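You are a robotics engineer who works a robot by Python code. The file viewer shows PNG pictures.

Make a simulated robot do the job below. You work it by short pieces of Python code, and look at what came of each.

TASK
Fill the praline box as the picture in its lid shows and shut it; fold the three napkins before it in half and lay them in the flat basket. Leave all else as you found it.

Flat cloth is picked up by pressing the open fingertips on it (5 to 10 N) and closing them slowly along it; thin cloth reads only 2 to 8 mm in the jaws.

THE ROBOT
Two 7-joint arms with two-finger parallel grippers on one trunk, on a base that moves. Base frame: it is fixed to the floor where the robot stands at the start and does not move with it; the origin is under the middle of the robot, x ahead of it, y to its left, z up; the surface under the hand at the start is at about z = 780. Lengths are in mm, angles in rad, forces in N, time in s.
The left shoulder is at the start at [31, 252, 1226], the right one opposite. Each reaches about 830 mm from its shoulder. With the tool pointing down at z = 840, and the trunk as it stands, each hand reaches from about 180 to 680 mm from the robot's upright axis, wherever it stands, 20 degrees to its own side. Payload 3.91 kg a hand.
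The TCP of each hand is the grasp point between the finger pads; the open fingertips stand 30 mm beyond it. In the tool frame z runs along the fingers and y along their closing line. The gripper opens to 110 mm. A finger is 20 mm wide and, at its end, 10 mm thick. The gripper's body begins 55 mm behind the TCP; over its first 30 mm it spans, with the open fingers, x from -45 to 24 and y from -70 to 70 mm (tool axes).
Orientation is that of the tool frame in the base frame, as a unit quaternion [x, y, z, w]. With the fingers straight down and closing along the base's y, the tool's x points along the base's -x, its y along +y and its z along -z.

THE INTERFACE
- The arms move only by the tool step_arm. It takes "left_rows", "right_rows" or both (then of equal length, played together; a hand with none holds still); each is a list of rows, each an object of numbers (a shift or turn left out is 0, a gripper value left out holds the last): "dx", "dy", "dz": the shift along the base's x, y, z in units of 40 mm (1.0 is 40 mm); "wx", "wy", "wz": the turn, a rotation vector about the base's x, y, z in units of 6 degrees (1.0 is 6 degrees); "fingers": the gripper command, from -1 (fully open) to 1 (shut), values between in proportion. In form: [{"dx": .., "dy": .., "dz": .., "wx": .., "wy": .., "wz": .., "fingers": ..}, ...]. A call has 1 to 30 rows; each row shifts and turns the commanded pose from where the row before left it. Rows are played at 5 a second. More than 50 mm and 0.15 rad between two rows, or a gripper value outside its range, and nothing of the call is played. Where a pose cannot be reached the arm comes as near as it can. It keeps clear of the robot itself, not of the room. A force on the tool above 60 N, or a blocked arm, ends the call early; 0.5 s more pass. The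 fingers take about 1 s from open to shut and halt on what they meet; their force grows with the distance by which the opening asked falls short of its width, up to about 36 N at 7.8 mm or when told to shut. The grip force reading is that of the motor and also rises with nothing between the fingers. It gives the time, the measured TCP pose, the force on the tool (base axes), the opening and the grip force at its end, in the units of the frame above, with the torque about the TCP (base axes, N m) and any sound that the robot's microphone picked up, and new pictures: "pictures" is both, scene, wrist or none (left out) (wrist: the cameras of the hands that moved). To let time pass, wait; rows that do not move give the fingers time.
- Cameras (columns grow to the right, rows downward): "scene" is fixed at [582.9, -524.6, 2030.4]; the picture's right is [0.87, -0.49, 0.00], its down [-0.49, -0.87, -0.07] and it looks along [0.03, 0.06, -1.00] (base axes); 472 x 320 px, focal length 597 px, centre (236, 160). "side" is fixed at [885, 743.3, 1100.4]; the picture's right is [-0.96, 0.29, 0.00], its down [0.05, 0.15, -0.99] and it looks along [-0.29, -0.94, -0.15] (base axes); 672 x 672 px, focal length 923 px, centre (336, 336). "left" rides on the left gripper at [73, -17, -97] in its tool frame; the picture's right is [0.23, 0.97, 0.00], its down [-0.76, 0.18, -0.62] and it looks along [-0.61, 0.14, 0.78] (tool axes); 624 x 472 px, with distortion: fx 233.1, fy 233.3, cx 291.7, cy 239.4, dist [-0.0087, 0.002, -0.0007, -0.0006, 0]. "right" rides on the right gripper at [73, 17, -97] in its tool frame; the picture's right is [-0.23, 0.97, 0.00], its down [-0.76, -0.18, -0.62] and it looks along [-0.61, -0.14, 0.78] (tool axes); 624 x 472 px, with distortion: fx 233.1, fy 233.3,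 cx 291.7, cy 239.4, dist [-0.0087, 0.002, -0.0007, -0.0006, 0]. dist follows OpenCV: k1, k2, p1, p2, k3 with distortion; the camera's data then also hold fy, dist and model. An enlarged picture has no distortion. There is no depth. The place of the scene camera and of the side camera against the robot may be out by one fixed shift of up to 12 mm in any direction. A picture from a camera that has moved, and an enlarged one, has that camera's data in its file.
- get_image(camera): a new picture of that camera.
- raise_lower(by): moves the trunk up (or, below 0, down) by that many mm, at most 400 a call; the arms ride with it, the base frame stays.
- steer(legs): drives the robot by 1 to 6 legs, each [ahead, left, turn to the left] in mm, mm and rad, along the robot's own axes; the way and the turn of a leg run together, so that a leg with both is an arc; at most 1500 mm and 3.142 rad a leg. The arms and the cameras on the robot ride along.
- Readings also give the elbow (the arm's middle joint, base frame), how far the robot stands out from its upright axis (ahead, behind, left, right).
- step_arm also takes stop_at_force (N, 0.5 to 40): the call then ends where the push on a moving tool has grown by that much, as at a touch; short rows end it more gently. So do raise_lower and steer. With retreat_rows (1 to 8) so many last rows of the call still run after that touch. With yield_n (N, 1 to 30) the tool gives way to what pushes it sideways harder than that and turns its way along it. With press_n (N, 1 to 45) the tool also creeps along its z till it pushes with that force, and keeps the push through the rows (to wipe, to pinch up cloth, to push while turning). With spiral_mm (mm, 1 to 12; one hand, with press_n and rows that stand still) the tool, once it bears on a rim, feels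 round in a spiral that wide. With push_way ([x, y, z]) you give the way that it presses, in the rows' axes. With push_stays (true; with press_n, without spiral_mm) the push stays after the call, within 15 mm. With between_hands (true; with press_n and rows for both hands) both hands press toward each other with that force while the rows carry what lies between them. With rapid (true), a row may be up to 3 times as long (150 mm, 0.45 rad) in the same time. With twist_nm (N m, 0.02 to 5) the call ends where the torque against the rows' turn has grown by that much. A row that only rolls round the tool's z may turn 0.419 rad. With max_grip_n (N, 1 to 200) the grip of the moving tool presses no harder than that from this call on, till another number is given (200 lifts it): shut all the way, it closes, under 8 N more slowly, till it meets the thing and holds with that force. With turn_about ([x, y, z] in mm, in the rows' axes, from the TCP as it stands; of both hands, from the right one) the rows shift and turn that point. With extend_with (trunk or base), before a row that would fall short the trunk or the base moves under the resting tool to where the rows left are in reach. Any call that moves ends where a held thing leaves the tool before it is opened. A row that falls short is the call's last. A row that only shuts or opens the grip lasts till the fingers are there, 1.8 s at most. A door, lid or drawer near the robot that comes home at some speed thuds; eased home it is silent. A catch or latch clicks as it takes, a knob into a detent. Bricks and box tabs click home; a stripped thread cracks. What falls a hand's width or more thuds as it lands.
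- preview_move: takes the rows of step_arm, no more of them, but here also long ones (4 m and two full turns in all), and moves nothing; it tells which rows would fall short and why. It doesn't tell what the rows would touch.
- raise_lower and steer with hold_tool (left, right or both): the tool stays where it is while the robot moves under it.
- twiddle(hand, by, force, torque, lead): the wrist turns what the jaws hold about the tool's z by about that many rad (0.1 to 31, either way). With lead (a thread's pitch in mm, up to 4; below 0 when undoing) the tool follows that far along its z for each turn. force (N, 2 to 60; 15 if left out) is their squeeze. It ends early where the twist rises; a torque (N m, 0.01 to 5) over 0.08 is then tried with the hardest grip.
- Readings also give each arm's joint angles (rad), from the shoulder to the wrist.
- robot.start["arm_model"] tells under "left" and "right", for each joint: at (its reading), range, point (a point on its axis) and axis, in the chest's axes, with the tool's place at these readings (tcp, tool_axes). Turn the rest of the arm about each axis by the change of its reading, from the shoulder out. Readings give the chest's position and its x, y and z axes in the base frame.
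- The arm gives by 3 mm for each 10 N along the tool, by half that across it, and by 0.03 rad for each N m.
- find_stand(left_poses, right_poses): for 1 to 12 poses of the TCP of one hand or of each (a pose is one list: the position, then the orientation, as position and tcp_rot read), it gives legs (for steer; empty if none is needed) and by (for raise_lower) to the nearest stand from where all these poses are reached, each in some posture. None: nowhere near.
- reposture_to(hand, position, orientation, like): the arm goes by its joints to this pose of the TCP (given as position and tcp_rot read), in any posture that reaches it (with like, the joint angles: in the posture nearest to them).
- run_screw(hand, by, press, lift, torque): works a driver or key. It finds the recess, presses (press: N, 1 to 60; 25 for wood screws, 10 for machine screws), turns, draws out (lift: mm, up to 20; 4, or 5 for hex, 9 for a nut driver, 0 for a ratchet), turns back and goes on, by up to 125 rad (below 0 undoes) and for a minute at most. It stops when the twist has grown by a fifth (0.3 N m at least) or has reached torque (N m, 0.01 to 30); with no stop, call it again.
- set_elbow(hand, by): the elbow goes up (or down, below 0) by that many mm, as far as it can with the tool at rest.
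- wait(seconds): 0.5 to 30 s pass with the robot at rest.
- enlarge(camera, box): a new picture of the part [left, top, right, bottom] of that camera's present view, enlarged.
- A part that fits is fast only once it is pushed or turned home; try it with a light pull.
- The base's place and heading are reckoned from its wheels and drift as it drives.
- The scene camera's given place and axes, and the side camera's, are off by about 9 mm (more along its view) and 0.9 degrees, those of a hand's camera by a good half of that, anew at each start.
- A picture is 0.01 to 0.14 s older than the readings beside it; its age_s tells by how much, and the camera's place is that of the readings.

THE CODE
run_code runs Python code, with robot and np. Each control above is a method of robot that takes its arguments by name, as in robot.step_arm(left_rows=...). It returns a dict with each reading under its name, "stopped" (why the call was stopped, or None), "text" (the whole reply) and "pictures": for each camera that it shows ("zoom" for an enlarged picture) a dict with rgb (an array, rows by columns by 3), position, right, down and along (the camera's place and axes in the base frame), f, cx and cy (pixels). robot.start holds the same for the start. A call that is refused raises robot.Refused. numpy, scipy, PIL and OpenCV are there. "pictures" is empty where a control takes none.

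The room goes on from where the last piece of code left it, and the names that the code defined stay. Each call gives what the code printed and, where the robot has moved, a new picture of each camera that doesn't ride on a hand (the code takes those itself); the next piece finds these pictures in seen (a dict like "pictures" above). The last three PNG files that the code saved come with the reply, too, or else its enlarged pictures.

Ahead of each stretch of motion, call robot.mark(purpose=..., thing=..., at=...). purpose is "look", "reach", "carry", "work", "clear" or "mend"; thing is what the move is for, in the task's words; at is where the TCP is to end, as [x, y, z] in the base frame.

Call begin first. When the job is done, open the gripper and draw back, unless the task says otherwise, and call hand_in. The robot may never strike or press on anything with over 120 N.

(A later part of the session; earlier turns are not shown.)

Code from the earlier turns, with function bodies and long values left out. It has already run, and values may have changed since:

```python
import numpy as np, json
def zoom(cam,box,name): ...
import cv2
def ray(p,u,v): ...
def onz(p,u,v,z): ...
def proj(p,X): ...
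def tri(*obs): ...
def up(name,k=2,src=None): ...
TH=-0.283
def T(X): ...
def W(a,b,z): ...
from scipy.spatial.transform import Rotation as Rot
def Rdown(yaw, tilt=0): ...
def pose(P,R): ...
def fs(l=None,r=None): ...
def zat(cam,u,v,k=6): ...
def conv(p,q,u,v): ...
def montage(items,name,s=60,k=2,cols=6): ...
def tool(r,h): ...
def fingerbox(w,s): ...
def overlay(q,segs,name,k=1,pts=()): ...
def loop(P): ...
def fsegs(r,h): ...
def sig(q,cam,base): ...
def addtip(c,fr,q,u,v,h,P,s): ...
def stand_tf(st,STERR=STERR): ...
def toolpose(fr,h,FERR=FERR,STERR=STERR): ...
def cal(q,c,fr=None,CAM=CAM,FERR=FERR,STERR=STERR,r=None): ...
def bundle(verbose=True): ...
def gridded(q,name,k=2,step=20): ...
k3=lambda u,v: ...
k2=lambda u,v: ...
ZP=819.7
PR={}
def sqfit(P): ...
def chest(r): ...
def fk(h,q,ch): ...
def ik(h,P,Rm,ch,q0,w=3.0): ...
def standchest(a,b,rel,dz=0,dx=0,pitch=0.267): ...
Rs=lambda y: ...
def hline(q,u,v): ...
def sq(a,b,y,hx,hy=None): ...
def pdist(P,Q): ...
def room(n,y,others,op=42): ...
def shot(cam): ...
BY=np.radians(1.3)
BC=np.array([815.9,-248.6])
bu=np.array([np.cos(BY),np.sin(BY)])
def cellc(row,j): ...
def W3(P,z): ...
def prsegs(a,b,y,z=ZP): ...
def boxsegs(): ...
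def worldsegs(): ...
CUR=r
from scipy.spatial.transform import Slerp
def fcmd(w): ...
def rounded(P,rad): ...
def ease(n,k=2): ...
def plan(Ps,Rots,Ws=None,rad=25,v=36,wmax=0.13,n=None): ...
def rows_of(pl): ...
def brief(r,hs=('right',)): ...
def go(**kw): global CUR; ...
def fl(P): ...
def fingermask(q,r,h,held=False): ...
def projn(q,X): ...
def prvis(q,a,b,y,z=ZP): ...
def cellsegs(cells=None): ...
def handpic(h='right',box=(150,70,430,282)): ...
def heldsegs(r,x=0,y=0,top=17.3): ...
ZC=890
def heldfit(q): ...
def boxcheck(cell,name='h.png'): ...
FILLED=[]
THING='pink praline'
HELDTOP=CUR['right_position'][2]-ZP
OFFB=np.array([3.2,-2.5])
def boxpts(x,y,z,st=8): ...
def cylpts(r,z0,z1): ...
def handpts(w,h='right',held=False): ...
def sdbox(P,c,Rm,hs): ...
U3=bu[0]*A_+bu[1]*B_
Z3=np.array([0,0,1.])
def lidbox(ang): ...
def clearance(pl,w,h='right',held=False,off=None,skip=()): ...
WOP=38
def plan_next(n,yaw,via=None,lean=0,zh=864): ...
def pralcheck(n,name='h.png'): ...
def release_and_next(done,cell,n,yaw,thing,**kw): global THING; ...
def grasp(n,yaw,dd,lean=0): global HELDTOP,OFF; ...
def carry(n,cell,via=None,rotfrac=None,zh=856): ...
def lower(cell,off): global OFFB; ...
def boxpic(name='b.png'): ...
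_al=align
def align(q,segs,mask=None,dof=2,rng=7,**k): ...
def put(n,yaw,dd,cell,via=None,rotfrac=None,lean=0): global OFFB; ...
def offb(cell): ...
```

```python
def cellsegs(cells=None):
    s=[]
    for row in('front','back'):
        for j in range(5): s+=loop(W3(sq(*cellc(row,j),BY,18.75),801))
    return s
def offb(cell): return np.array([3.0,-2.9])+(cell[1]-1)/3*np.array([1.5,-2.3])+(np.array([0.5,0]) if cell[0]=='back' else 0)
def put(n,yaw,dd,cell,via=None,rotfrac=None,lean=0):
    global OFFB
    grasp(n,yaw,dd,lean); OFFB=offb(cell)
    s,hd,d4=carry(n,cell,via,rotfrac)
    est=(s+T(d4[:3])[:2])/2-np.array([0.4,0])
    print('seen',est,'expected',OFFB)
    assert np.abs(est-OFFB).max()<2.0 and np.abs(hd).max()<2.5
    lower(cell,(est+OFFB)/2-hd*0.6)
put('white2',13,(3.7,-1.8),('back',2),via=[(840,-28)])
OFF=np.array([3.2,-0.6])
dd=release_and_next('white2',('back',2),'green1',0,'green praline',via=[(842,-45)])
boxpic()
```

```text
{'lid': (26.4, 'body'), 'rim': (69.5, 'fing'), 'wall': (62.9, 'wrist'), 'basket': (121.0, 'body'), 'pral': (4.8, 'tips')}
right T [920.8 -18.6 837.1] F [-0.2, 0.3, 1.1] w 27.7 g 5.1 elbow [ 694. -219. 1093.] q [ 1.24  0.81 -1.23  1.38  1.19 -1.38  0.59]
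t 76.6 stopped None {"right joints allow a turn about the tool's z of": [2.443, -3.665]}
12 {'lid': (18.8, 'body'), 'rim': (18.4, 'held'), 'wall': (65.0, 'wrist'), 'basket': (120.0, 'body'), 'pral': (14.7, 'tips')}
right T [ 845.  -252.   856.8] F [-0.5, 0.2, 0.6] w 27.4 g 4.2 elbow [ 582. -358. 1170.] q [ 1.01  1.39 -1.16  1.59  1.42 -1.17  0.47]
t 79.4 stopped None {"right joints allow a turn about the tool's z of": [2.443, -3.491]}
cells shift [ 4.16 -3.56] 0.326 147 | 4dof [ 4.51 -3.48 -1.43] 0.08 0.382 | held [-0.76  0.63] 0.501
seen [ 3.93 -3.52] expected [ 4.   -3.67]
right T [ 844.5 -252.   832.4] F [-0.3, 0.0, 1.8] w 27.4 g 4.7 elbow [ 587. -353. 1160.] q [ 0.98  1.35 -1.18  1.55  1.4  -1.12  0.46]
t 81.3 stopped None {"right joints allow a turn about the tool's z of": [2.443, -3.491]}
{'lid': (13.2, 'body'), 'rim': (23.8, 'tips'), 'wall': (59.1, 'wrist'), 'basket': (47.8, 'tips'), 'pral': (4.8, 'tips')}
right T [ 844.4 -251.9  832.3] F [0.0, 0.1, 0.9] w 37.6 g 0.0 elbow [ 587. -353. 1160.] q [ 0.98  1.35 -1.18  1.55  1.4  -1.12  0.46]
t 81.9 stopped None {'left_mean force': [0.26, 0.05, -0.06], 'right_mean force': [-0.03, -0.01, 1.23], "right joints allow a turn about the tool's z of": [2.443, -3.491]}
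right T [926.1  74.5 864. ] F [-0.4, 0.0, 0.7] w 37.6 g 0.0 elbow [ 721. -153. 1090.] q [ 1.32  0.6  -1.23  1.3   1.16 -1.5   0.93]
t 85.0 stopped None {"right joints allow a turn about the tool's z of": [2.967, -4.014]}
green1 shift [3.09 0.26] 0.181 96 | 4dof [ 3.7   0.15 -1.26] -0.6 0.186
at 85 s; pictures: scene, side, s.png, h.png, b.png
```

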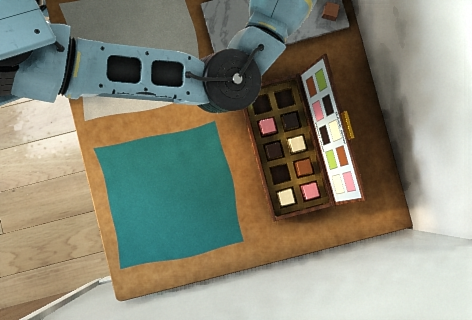

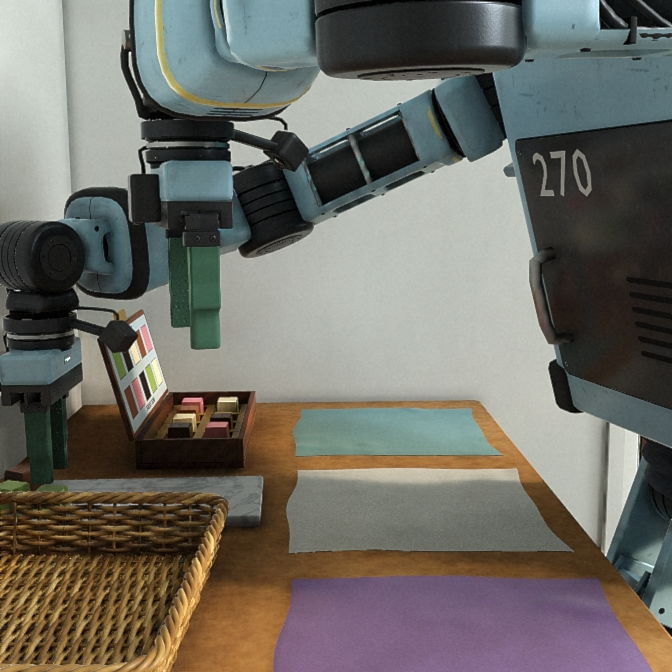

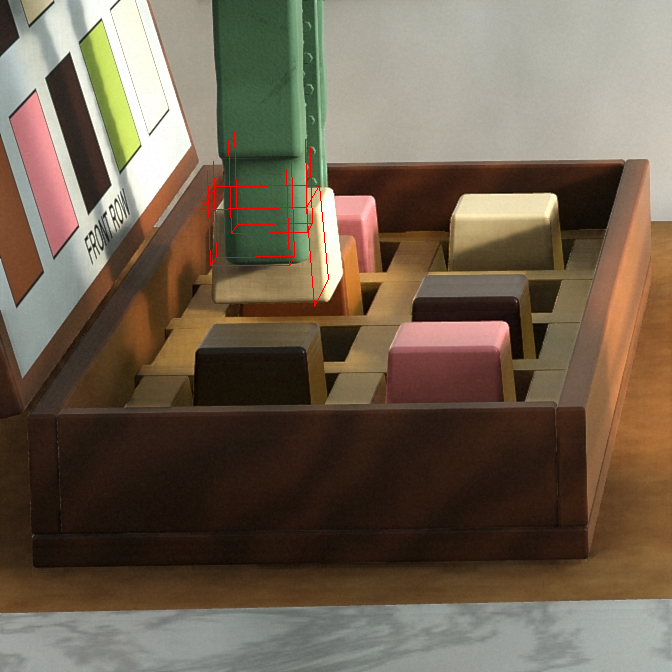

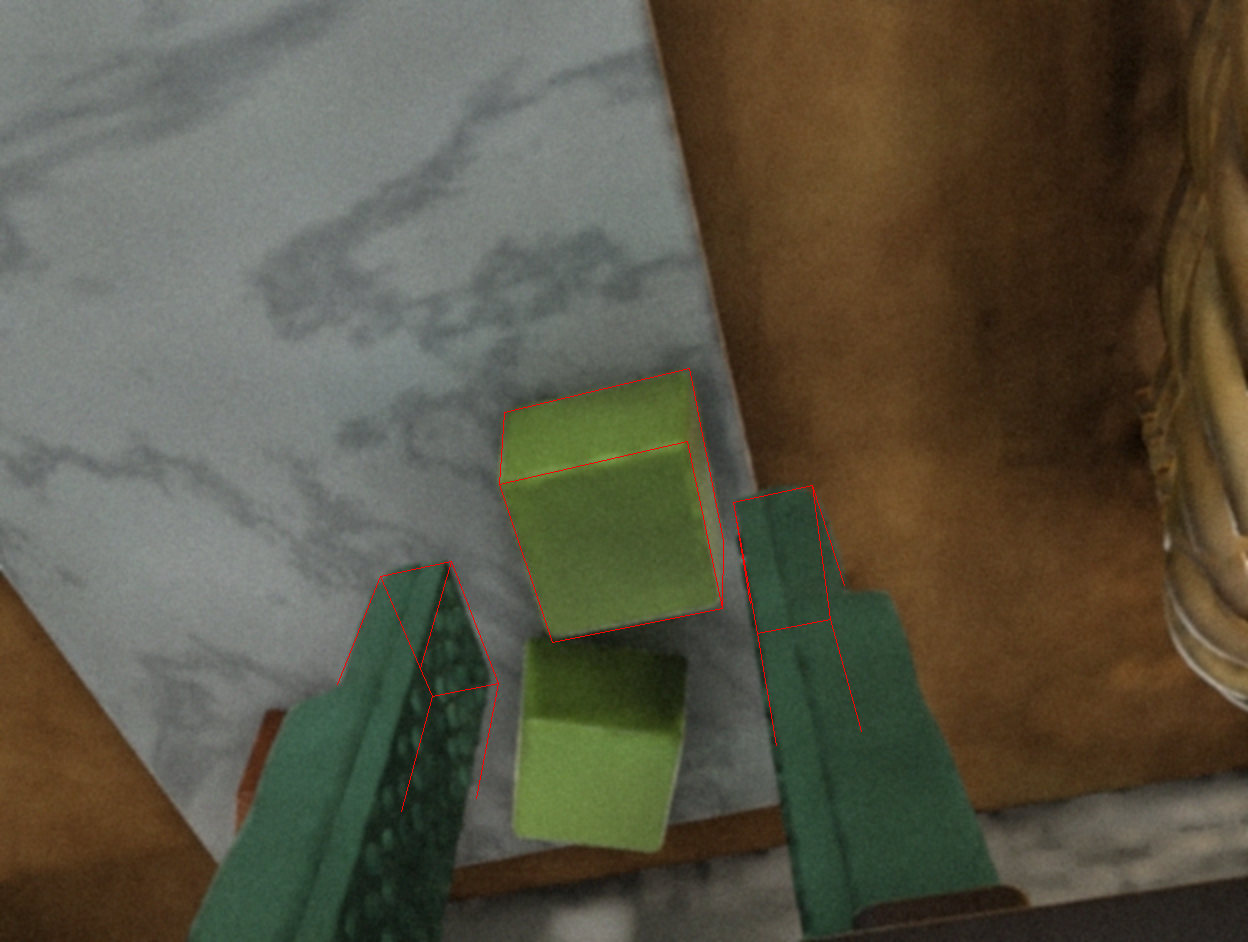

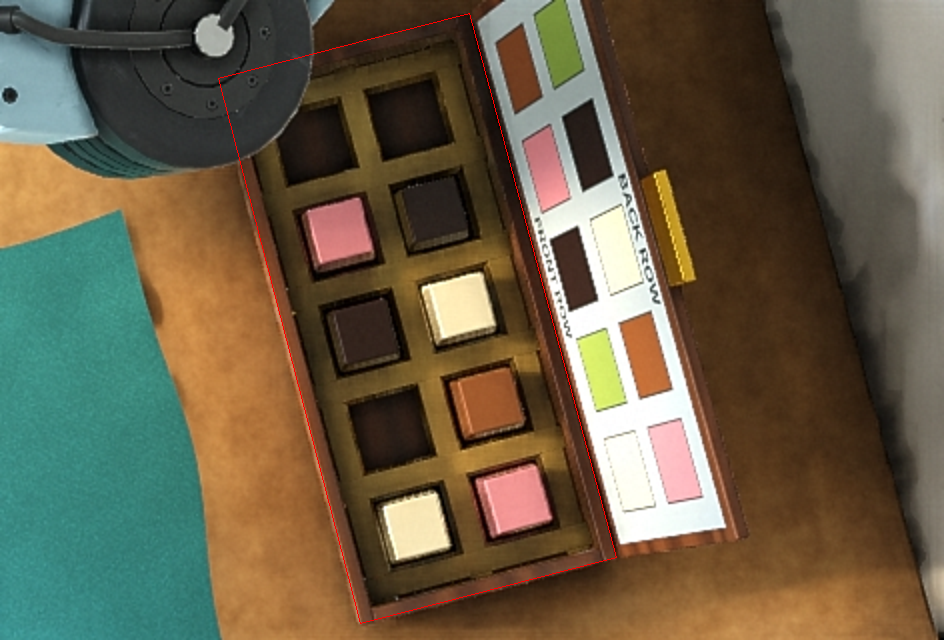

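```python
LEAN=[0.0]
def vtool():
    p,R_=tool(CUR,'right'); Rl=Rdown(0,0).inv()*Rdown(0,np.radians(LEAN[0])); Rv=R_*Rl.inv()
    return p+R_.apply([0,0,30])-Rv.apply([0,0,30]),Rv
def heldfit(q):
    p,R_=vtool(); zt=HELDTOP
    t=[p+R_.apply([i*13.2,j*13.2,zt+.3]) for i,j in((-1,-1),(1,-1),(1,1),(-1,1))]; f=[p+R_.apply([i*14.6,j*14.6,zt+25.2]) for i,j in((-1,-1),(1,-1),(1,1),(-1,1))]
    s=[(t[1],t[2]),(t[3],t[0]),(f[1],f[2]),(t[1],f[1]),(t[2],f[2])]
    d,sc,k=_al(q,s,None,rng=3); return np.array([*d,0]),s,sc
def boxcheck(cell,name='h0.png'):
    q=handpic(box=(110,50,450,307)); m=fingermask(q,CUR,'right',held=True)
    for c in FILLED:
        uv=np.array([proj(q,P) for z in(801,816) for P in W3(sq(*(cellc(*c)+OFFB),BY,15.5),z)]); cv2.fillConvexPoly(m,cv2.convexHull(uv.astype(np.int32)),1)
    o=W(*OFFB,0); segs=[(a_+o,b_+o) for a_,b_ in cellsegs()]; c0=W(*cellc(*cell),801)
    d,sc,k=_al(q,segs,m,dof=2,rng=2.5); d4,sc4,k=_al(q,segs,m,dof=4,center=c0,rng=2.5)
    hd,hs,hsc=heldfit(q)
    overlay(q,[(a_+[*d,0],b_+[*d,0]) for a_,b_ in segs]+[(a_+hd,b_+hd) for a_,b_ in hs],name,2)
    d=d+o[:2]; d4[:2]+=o[:2]
    print('cells shift',T([*d,0])[:2],round(sc,3),k,'| 4dof',T(d4[:3]),round(d4[3],2),round(sc4,3),'| held',T(hd)[:2],round(hsc,3))
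    return T([*d,0])[:2],T(hd)[:2],d4
put('green1',0,(3.0,0.2),('front',3),via=[(835,-50)])
OFF=np.array([4.0,-1.2])
dd=release_and_next('green1',('front',3),'brown2',-28,'brown praline',via=[(825,-25)],lean=7)
boxpic()
```

```text
{'lid': (120.7, 'body'), 'rim': (143.5, 'body'), 'wall': (56.4, 'wrist'), 'basket': (46.2, 'fing'), 'pral': (4.8, 'tips')}
right T [926.   75.6 836.9] F [0.0, 0.2, 0.8] w 27.7 g 6.0 elbow [ 718. -146. 1079.] q [ 1.29  0.57 -1.24  1.25  1.13 -1.44  0.91]
t 87.0 stopped None {"right joints allow a turn about the tool's z of": [2.967, -3.84]}
16 {'lid': (38.4, 'body'), 'rim': (18.3, 'held'), 'wall': (59.6, 'wrist'), 'basket': (45.9, 'fing'), 'pral': (14.7, 'tips')}
right T [ 795.9 -303.3  856.3] F [-0.2, 0.3, 0.4] w 27.7 g 5.6 elbow [ 546. -380. 1209.] q [ 0.91  1.57 -1.2   1.68  1.5  -1.02  0.39]
t 90.7 stopped None {"right joints allow a turn about the tool's z of": [2.618, -3.316]}
cells shift [ 3.79 -4.79] 0.37 158 | 4dof [ 4.22 -4.47 -0.97] 0.05 0.38 | held [-0.55  0.59] 0.422
seen [ 3.6  -4.63] expected [ 4.   -4.43]
right T [ 797.4 -303.3  833.1] F [-0.6, 0.3, 0.7] w 27.7 g 5.1 elbow [ 552. -376. 1196.] q [ 0.89  1.53 -1.21  1.63  1.49 -0.98  0.38]
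t 92.6 stopped None {"right joints allow a turn about the tool's z of": [2.618, -3.316]}
{'lid': (41.6, 'body'), 'rim': (24.2, 'tips'), 'wall': (19.1, 'body'), 'basket': (112.4, 'body'), 'pral': (4.8, 'tips')}
right T [ 797.4 -303.3  833. ] F [-0.5, 0.3, 0.8] w 37.6 g 0.0 elbow [ 552. -376. 1196.] q [ 0.89  1.52 -1.21  1.63  1.49 -0.98  0.37]
t 93.1 stopped None {'left_mean force': [0.14, 0.36, -0.03], 'right_mean force': [-0.54, 0.32, 0.79], "right joints allow a turn about the tool's z of": [2.618, -3.316]}
right T [974.    4.5 863.6] F [-0.8, -0.1, 0.7] w 37.6 g 0.1 elbow [ 715. -178. 1095.] q [ 1.31  0.67 -1.18  1.22  1.06 -1.43  1.26]
t 96.3 stopped None {"right joints allow a turn about the tool's z of": [2.793, -4.363]}
brown2 shift [ 4.44 -0.93] 0.21 104 | 4dof [ 4.66 -1.15 -0.61] -0.4 0.212
at 96 s; pictures: scene, side, s.png, h.png, b.png
```

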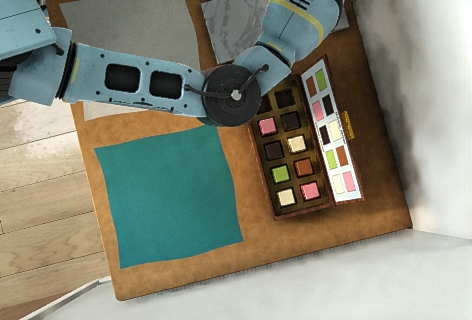

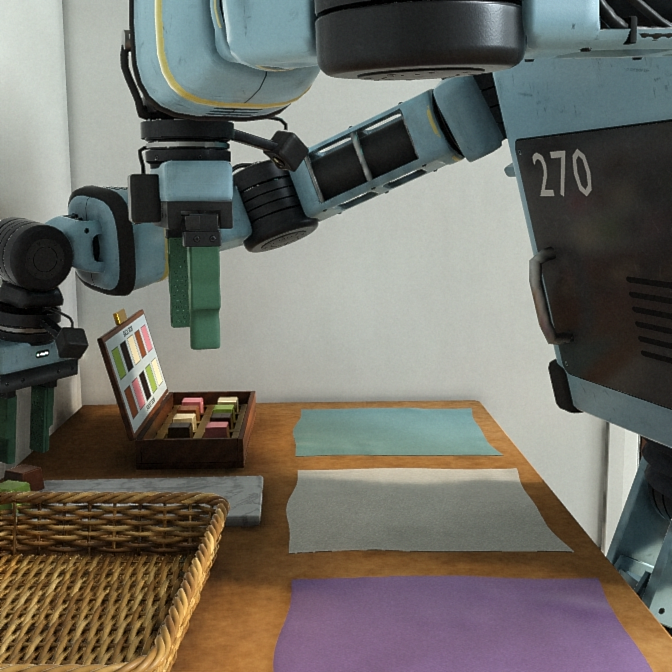

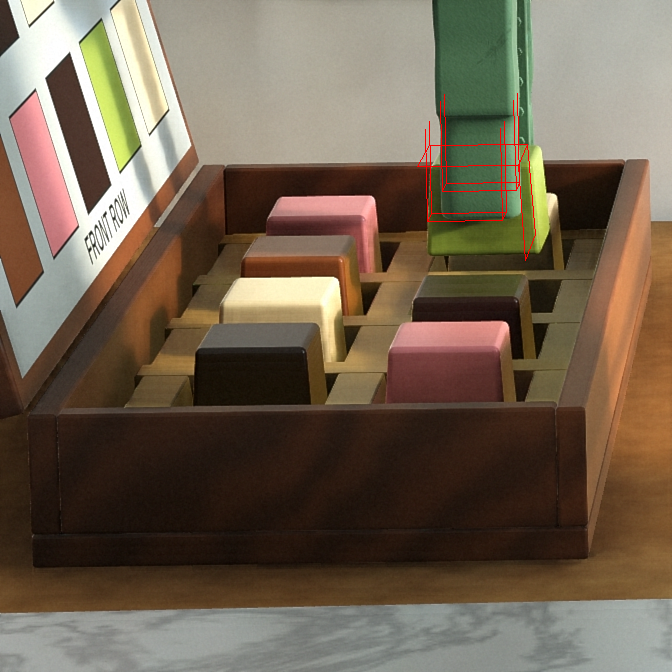

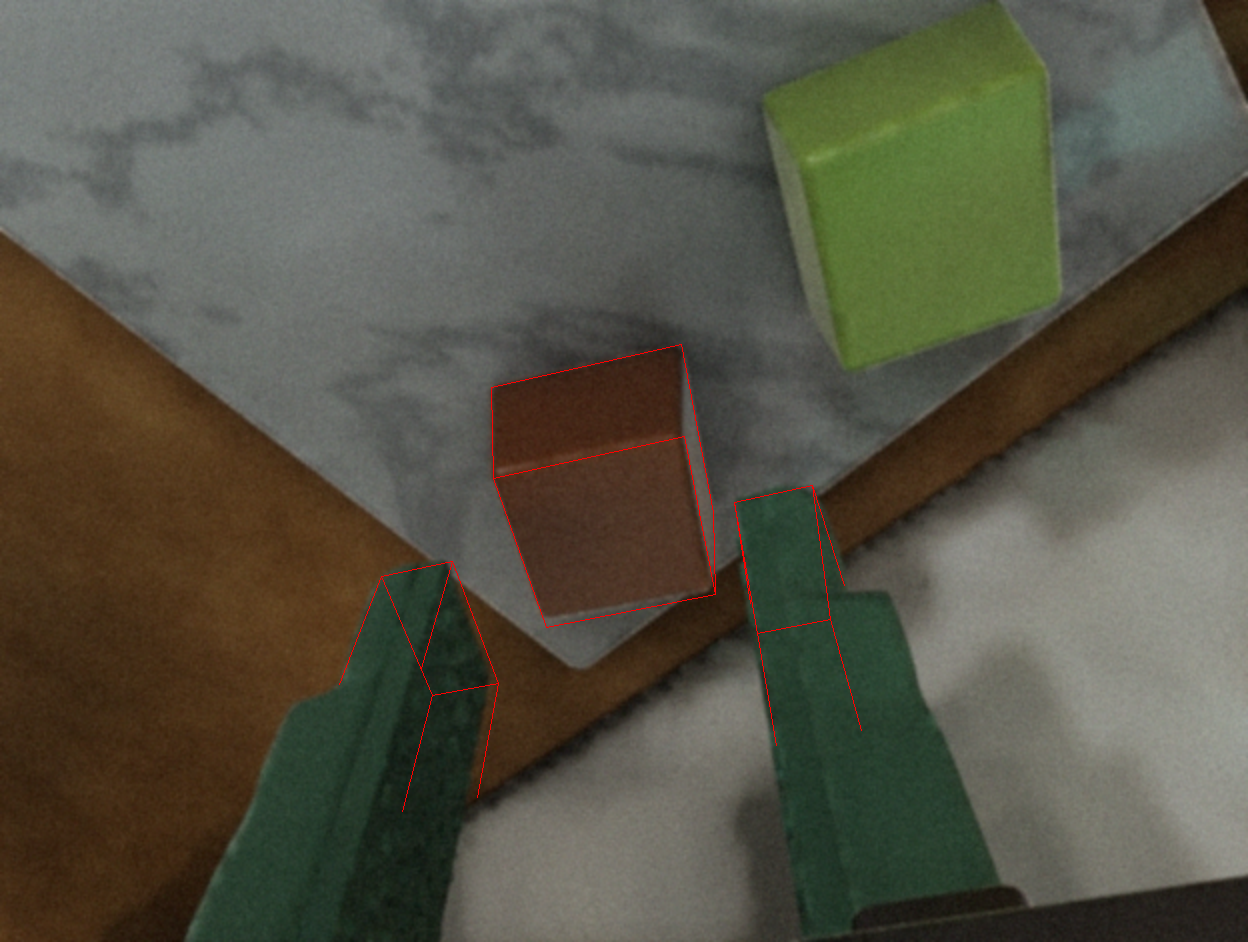

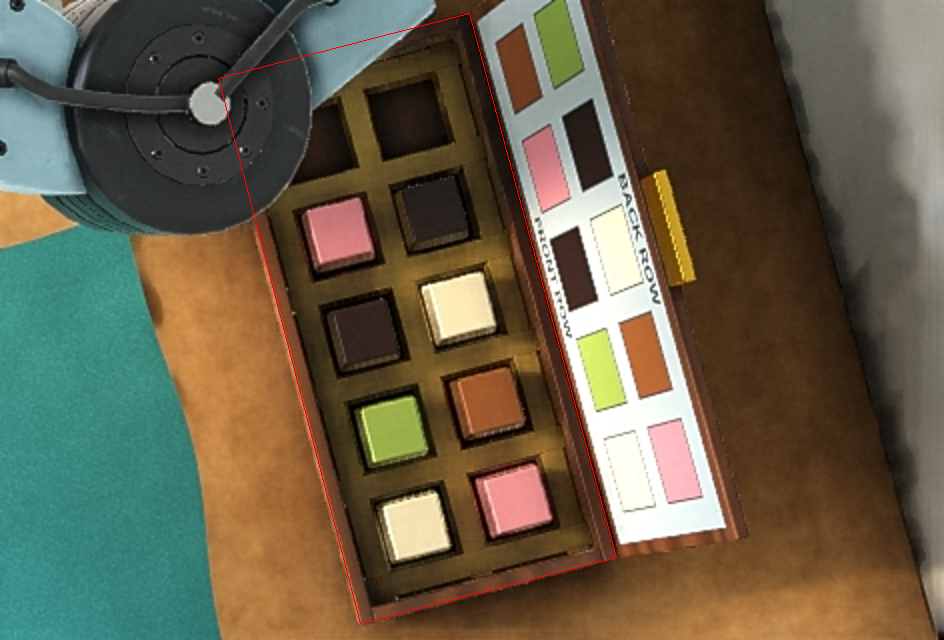

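```python
LEAN[0]=7.0
def real(a,b,z,yaw):
    Rg=Rdown(TH+np.radians(yaw),np.radians(LEAN[0])); return W(a,b,z-30)-Rg.apply([0,0,30]),Rg
def grasp(n,yaw,dd,lean=0):
    global HELDTOP,OFF
    OFF=np.array(dd); p,R_=tool(CUR,'right'); a,b,_=PR[n]; Pg,Rg=real(a+dd[0],b+dd[1],838.2,yaw)
    pl=plan([p,Pg+[0,0,15],Pg],[R_,Rg,Rg],None,rad=4,v=12); cl_=clearance(pl,WOP,off=OFF); print(cl_)
    assert cl_['pral'][0]>2 and cl_['wall'][0]>5
    go(right_rows=rows_of(pl)+[dict(fingers=1.0)],max_grip_n=5)
    HELDTOP=vtool()[0][2]-ZP
    assert 26<CUR['right_gripper_width']<30.5
def carry(n,cell,via=None,rotfrac=None,zh=857):
    p,R_=tool(CUR,'right'); c=cellc(*cell)+OFFB; Pg,Rg=real(*c,zh,1.3); t=T(p); via=via or []
    Ps=[p,W(t[0],t[1],ZC)]+[W(*v_,ZC) for v_ in via]+[np.array([Pg[0],Pg[1],ZC]),Pg]
    k=len(via); sl=Slerp([0,1],Rot.concatenate([R_,Rg])); rotfrac=rotfrac or [(i+1)/(k+1) for i in range(k)]
    pl=plan(Ps,[R_,R_]+[sl(f) for f in rotfrac]+[Rg,Rg],None,rad=[16]+[60]*k+[18],v=38); rows=rows_of(pl)
    cl_=clearance(pl,28,held=True,skip=(n,)); print(len(rows),cl_)
    assert min(v[0] for v in cl_.values())>2 and cl_['lid'][0]>8
    pv=robot.preview_move(right_rows=rows)['text']; assert 'every row' in pv,pv
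    robot.mark(purpose='carry',thing=THING,at=fl(Pg-[0,0,23]))
    go(right_rows=rows)
    assert 26<CUR['right_gripper_width']<30.5
    res=boxcheck(cell)
    qs=cal(robot.enlarge(camera='side',box=[130,360,260,490])['pictures']['zoom'],'side'); overlay(qs,fsegs(CUR,'right'),'s.png',1)
    return res
def lower(cell,off):
    global OFFB
    OFFB=np.array(off); p,R_=tool(CUR,'right'); c=cellc(*cell)+OFFB; z=max(834.0,789.8+HELDTOP+25.7)
    P1,Rg=real(*c,849,1.3); P2,_=real(*c,z,1.3)
    go(right_rows=rows_of(plan([p,P1,P2],[R_,Rg,Rg],None,rad=4,v=5)),stop_at_force=2.5)
    assert CUR['right_position'][2]<P2[2]+2 and np.abs(CUR['right_contact_force']).max()<4
put('brown2',-28,(4.0,-0.8),('front',0),via=[(835,-30)])
OFF=np.array([3.8,0.0])
dd=release_and_next('brown2',('front',0),'green2',-18.5,'green praline',via=[(835,-25)],lean=7)
boxpic()
```

```text
{'lid': (63.1, 'body'), 'rim': (108.6, 'body'), 'wall': (18.9, 'body'), 'basket': (98.1, 'body'), 'pral': (4.8, 'tips')}
right T [973.1   4.8 837.8] F [-0.2, 0.3, 0.9] w 27.1 g 7.0 elbow [ 713. -170. 1084.] q [ 1.28  0.65 -1.19  1.17  1.03 -1.38  1.26]
t 98.8 stopped None {"right joints allow a turn about the tool's z of": [2.793, -4.363]}
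12 {'lid': (37.1, 'body'), 'rim': (11.0, 'tips'), 'wall': (18.3, 'body'), 'basket': (96.7, 'body'), 'pral': (11.5, 'tips')}
right T [ 787.7 -152.8  856.6] F [-0.3, 0.1, 0.7] w 27.1 g 6.6 elbow [ 576. -362. 1172.] q [ 1.    1.42 -1.24  2.02  1.12 -1.11  0.95]
t 101.6 stopped None {"right joints allow a turn about the tool's z of": [2.094, -3.84]}
cells shift [ 1.89 -1.93] 0.353 120 | 4dof [ 2.74 -2.74 -1.36] -0.07 0.368 | held [0.27 1.02] 0.261
seen [ 1.91 -2.33] expected [ 2.5  -2.13]
right T [ 788.1 -152.7  834.3] F [-0.1, 0.4, 0.5] w 27.1 g 5.5 elbow [ 580. -357. 1162.] q [ 0.97  1.38 -1.26  1.98  1.07 -1.06  0.97]
t 103.2 stopped None {"right joints allow a turn about the tool's z of": [2.094, -4.014]}
{'lid': (54.2, 'tips'), 'rim': (3.5, 'tips'), 'wall': (24.6, 'body'), 'basket': (59.7, 'fing'), 'pral': (4.0, 'tips')}
right T [ 788.1 -152.7  834.1] F [-0.3, 0.2, 0.9] w 38.0 g 0.2 elbow [ 580. -357. 1162.] q [ 0.97  1.38 -1.26  1.98  1.07 -1.06  0.97]
t 103.8 stopped None {'left_mean force': [0.03, 0.24, -0.14], 'right_mean force': [-0.35, 0.19, 0.79], "right joints allow a turn about the tool's z of": [2.094, -4.014]}
right T [968.8  62.2 864.1] F [-0.5, 0.1, 0.6] w 38.0 g 0.0 elbow [ 725. -140. 1091.] q [ 1.33  0.56 -1.2   1.19  1.04 -1.44  1.18]
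t 106.4 stopped None {"right joints allow a turn about the tool's z of": [1.92, -4.189]}
green2 shift [2.54 0.14] 0.173 104 | 4dof [ 3.05  0.13 -0.6 ] -2.3 0.188
at 106 s; pictures: scene, side, s.png, h.png, b.png
```

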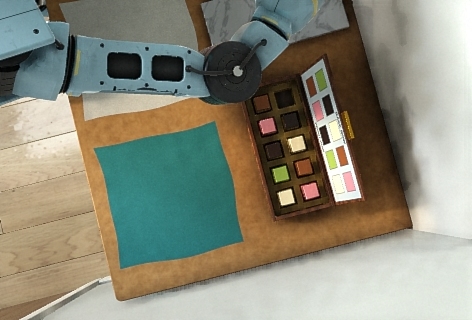

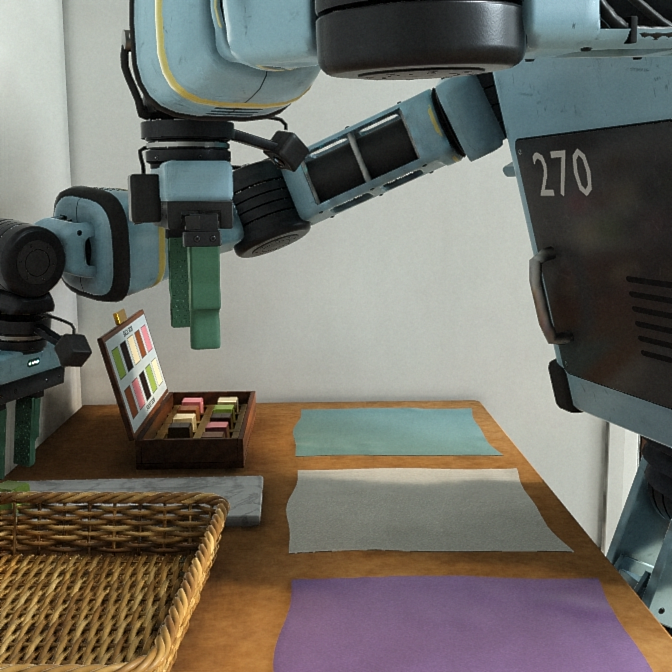

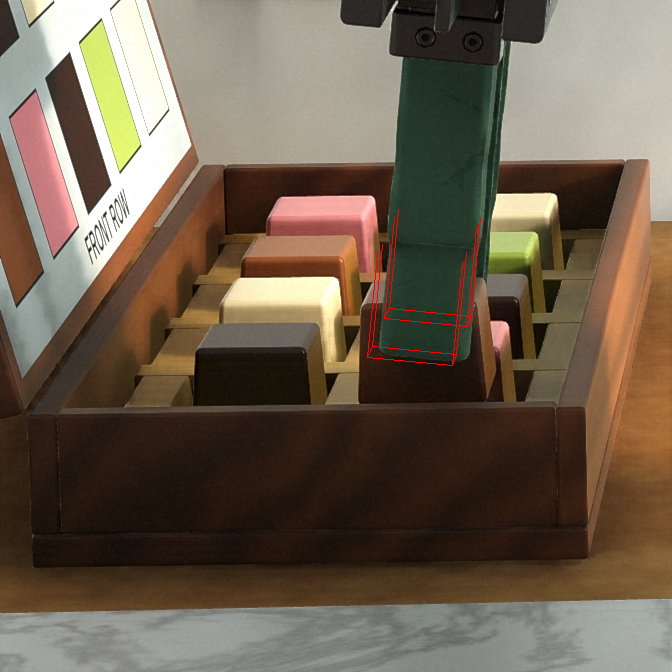

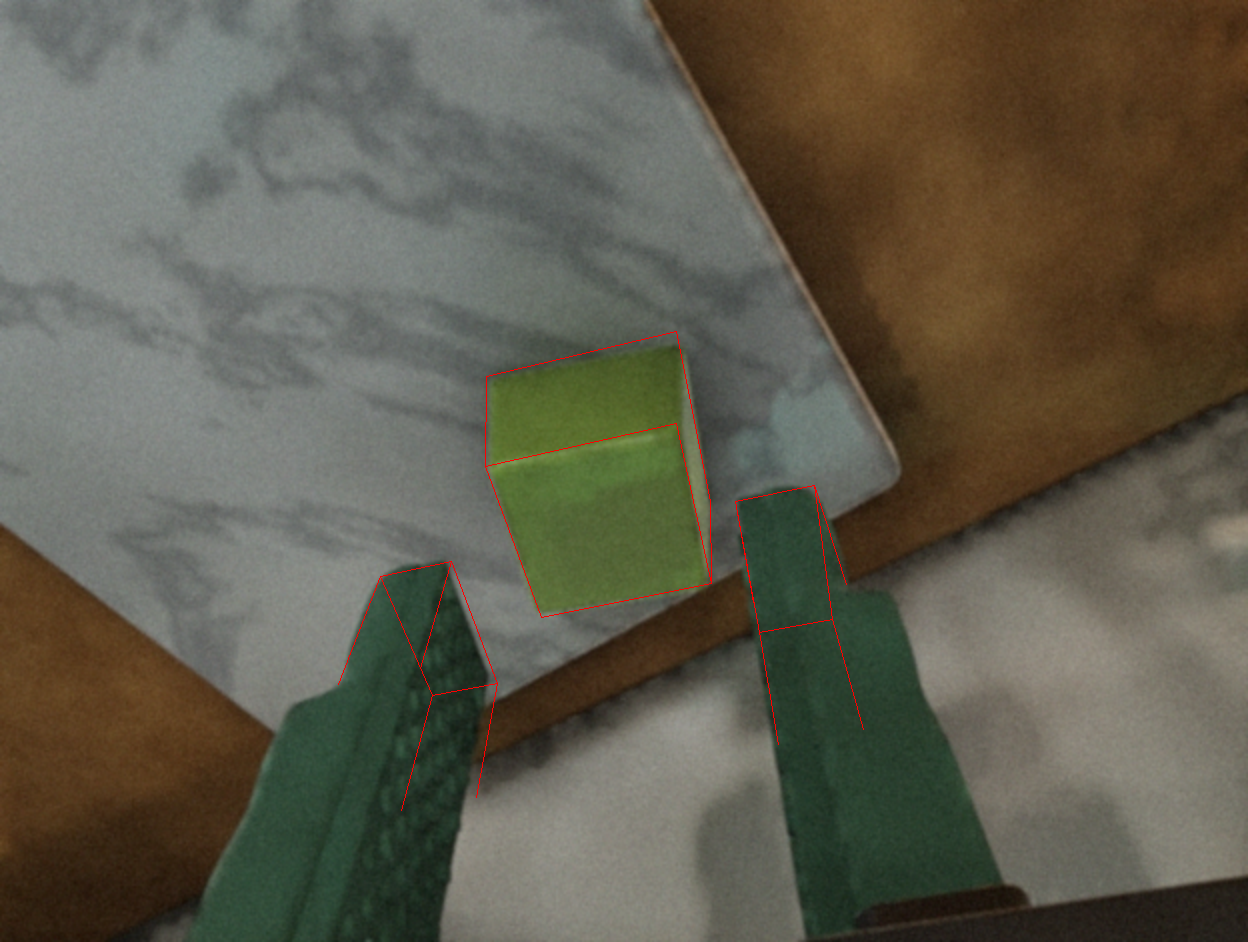

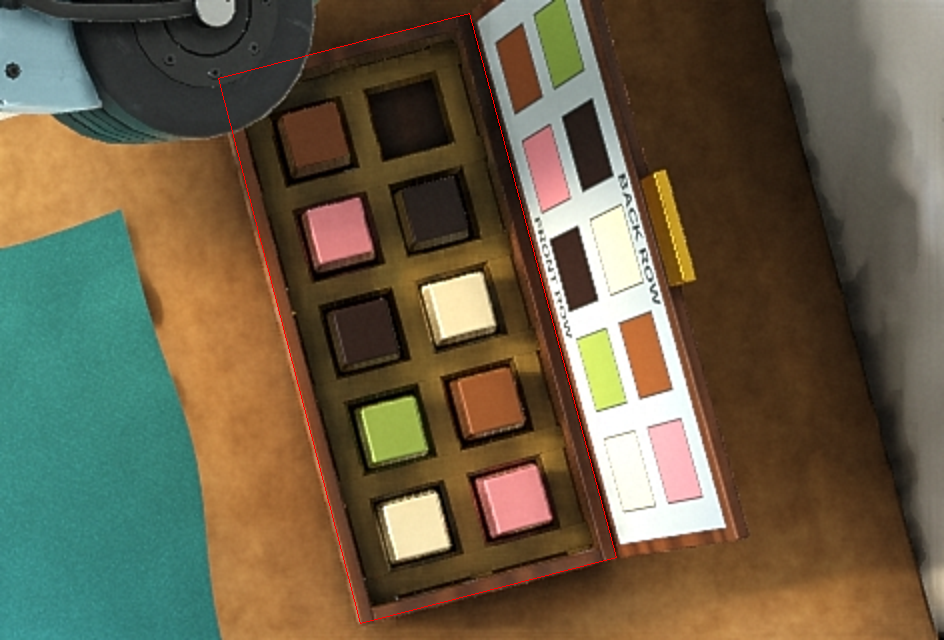

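```python
put('green2',-20.5,(3.1,0.1),('back',0),via=[(842,-35)])
HINGE=W(*(BC+bu*64.3),820.5)
def lidpose(phi,tau,s,off=(4.0,-3.0),dy=0):
    ph,ta=np.radians(phi),np.radians(tau)
    e=-U3*np.cos(ph)+Z3*np.sin(ph); n=U3*np.sin(ph)+Z3*np.cos(ph)
    back=-U3*np.cos(ta)+Z3*np.sin(ta); upn=U3*np.sin(ta)+Z3*np.cos(ta)
    C=HINGE+144.4*e+3.6*n; yC=-s*np.tan(ta-ph)/2
    tip=C-back*s-upn*(yC-dy)
    z=-back; y=-upn; x=np.cross(y,z)
    return tip+back*30+W(off[0],off[1],0), Rot.from_matrix(np.array([x,y,z]).T)
def sched(phi): return np.interp(phi,[0,50,105.3],[36,62,92]), np.interp(phi,[0,20,105.3],[11.5,13,18])
ch=chest(CUR); q=np.array(CUR['right_joint angles'])
for phi in (105.3,90,70,50,30,15,0):
    P,R_=lidpose(phi,*sched(phi)); q,e=ik('right',P,R_.as_matrix(),ch,q,w=1); pts=fk('right',q,ch)[2]
    print(phi,T(P).round(),q,round(e,1),'elbow',T(pts[3]).round(),'wrist',T(pts[5]).round())
```

```text
{'lid': (114.7, 'body'), 'rim': (147.2, 'body'), 'wall': (24.9, 'body'), 'basket': (57.3, 'fing'), 'pral': (4.4, 'tips')}
right T [966.6  61.9 837.5] F [-0.7, 0.0, 1.3] w 27.7 g 5.6 elbow [ 720. -137. 1079.] q [ 1.29  0.54 -1.2   1.15  1.   -1.39  1.21]
t 108.4 stopped None {"right joints allow a turn about the tool's z of": [1.92, -4.189]}
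12 {'lid': (22.6, 'held'), 'rim': (11.0, 'tips'), 'wall': (27.5, 'body'), 'basket': (60.2, 'fing'), 'pral': (14.6, 'tips')}
right T [ 838.4 -151.7  856.8] F [-0.4, 0.3, 0.5] w 27.7 g 5.7 elbow [ 600. -344. 1152.] q [ 1.05  1.31 -1.2   1.84  1.18 -1.17  0.84]
t 111.2 stopped None {"right joints allow a turn about the tool's z of": [2.094, -3.84]}
cells shift [ 3.05 -1.84] 0.285 172 | 4dof [ 3.62 -2.46 -1.44] 0.04 0.303 | held [0.72 0.81] 0.316
seen [ 2.93 -2.15] expected [ 3.   -2.13]
right T [ 836.9 -152.   834.2] F [-0.5, -0.2, 0.4] w 27.7 g 5.2 elbow [ 600. -341. 1143.] q [ 1.01  1.28 -1.21  1.81  1.14 -1.11  0.85]
t 112.9 stopped None {"right joints allow a turn about the tool's z of": [2.094, -3.84]}
105.3 [ 924. -249.  971.] [ 1.34  1.24 -1.09  1.34  1.43 -1.57 -1.24] 0.0 elbow [ 632. -327. 1174.] wrist [ 931. -249. 1161.]
90 [ 885. -250.  978.] [ 1.27  1.45 -1.12  1.66  1.45 -1.37 -1.11] 0.0 elbow [ 579. -364. 1201.] wrist [ 865. -251. 1166.]
70 [ 834. -251.  971.] [ 1.22  1.7  -1.24  1.97  1.34 -1.03 -0.94] 0.0 elbow [ 516. -389. 1241.] wrist [ 778. -253. 1152.]
50 [ 788. -252.  948.] [ 1.22  1.86 -1.47  2.19  0.97 -0.72 -0.65] 0.0 elbow [ 470. -396. 1266.] wrist [ 699. -254. 1115.]
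30 [ 753. -253.  910.] [ 1.45  1.91 -1.92  2.27  0.32 -0.58 -0.21] 0.0 elbow [ 438. -400. 1248.] wrist [ 635. -256. 1059.]
15 [ 736. -254.  876.] [ 1.78  1.95 -2.39  2.23 -0.19 -0.57  0.08] 0.0 elbow [ 415. -400. 1210.] wrist [ 598. -257. 1007.]
0 [ 727. -254.  838.] [ 1.66  1.74 -2.56  2.12 -0.79 -0.79  0.73] 0.0 elbow [ 478. -397. 1208.] wrist [ 574. -257.  950.]
at 113 s; pictures: scene, side, h0.png, s.png
```

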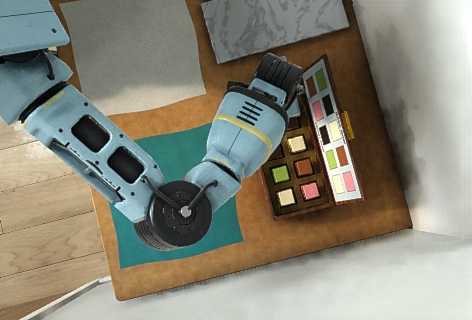

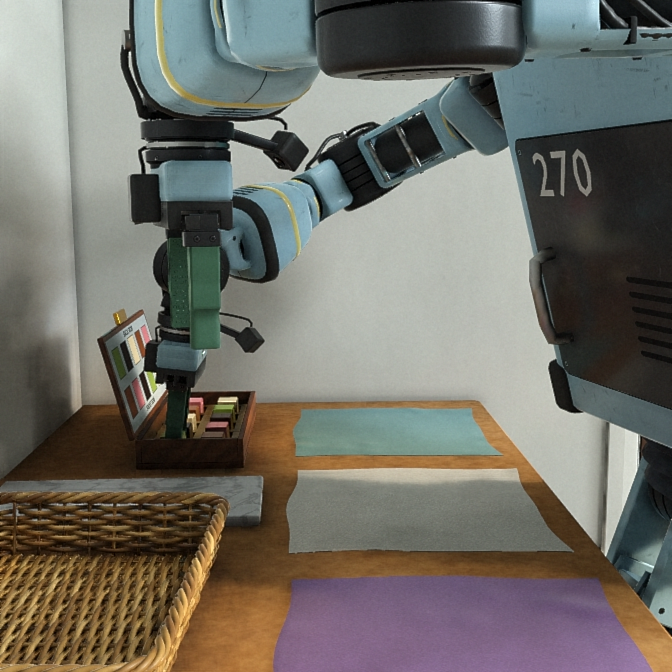

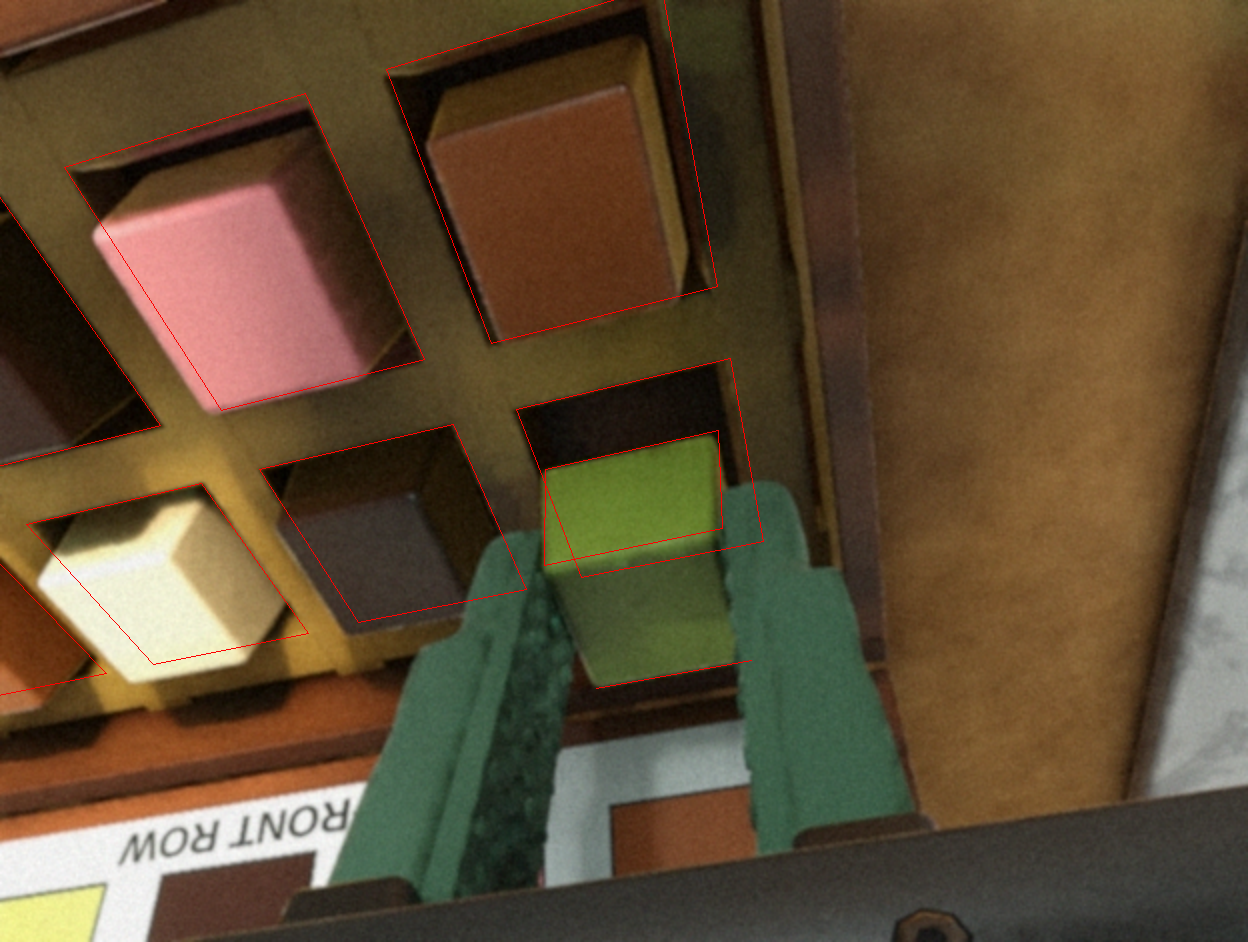

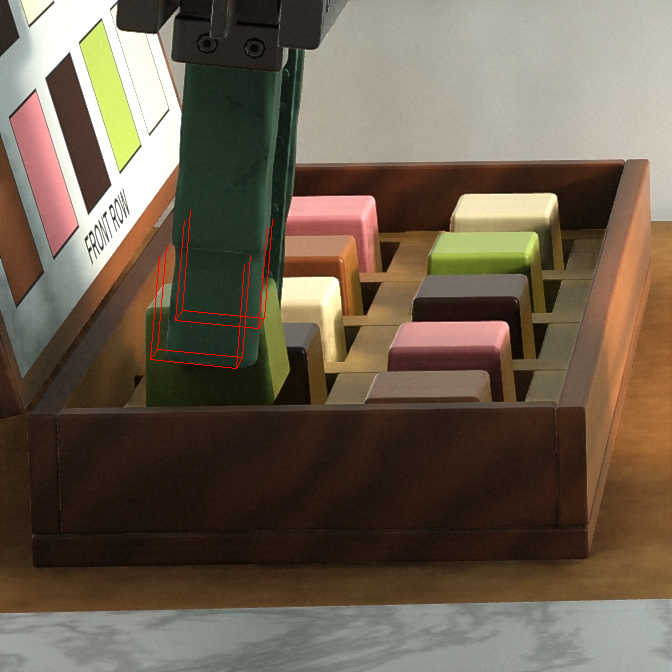

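```python
def sched(phi): return np.interp(phi,[0,50,105.3],[42,66,92]), np.interp(phi,[0,20,105.3],[11,13,18])
del PR['green2']; FILLED.append(('back',0)); LEAN[0]=0
p,R_=tool(CUR,'right'); t=T(p)
Pe,Re=lidpose(105.3,*sched(105.3)); Ph=Pe-Re.apply([0,0,28])
sl=Slerp([0,1],Rot.concatenate([R_,Re]))
pl=plan([p,W(t[0],t[1],890),W(850,-190,1002),Ph],[R_,R_,sl(.55),Re],[38,38,26,19],rad=[20,45],v=38)
cl_=clearance(pl,38); print(len(pl),cl_)
arc=[lidpose(f,*sched(f))+(None,) for f in np.linspace(105.3,0,18)]
print(robot.preview_move(right_rows=rows_of([(p,R_,None),(W(t[0],t[1],890),R_,None),(W(850,-190,1002),sl(.55),None),(Ph,Re,None)]+arc))['text'])
assert cl_['lid'][0]>6
robot.mark(purpose='clear',thing='green praline',at=fl(p))
go(right_rows=[dict(fingers=fcmd(WOP))])
robot.mark(purpose='reach',thing='praline box lid',at=fl(Pe))
go(right_rows=rows_of(pl),max_grip_n=15)
def lidsegs(phi):
    s=[]
    for c,Rm,hs in lidbox(np.radians(phi)):
        for k in(1,-1): s+=loop([c+Rm@(hs*[i,k,j]) for i,j in((-1,-1),(1,-1),(1,1),(-1,1))])
    return s
qs=cal(robot.enlarge(camera='side',box=[60,240,280,460])['pictures']['zoom'],'side'); overlay(qs,fsegs(CUR,'right')+lidsegs(105.3),'s.png',2)
q=handpic(box=(110,50,450,307)); overlay(q,lidsegs(105.3),'h.png',2)
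boxpic()
```

```text
17 {'lid': (9.5, 'tips'), 'rim': (4.2, 'tips'), 'wall': (44.3, 'body'), 'basket': (248.7, 'body'), 'pral': (4.6, 'tips')}
every row is in reach
right T [ 836.9 -152.   834.1] F [-0.4, 0.0, 0.7] w 37.6 g 0.2 elbow [ 600. -341. 1143.] q [ 1.01  1.28 -1.21  1.81  1.14 -1.11  0.84]
t 113.4 stopped None {'left_mean force': [-0.17, 0.14, -0.12], 'right_mean force': [-0.43, -0.08, 0.49], "right joints allow a turn about the tool's z of": [2.094, -3.84]}
right T [ 924.2 -248.9  998.7] F [-0.4, 0.5, 0.5] w 19.5 g 0.1 elbow [ 632. -327. 1182.] q [ 1.39  1.25 -1.08  1.36  1.43 -1.64 -1.24]
t 117.0 stopped None {"right joints allow a turn about the tool's z of": [4.189, -1.745]}
at 117 s; pictures: scene, side, s.png, h.png, b.png
```

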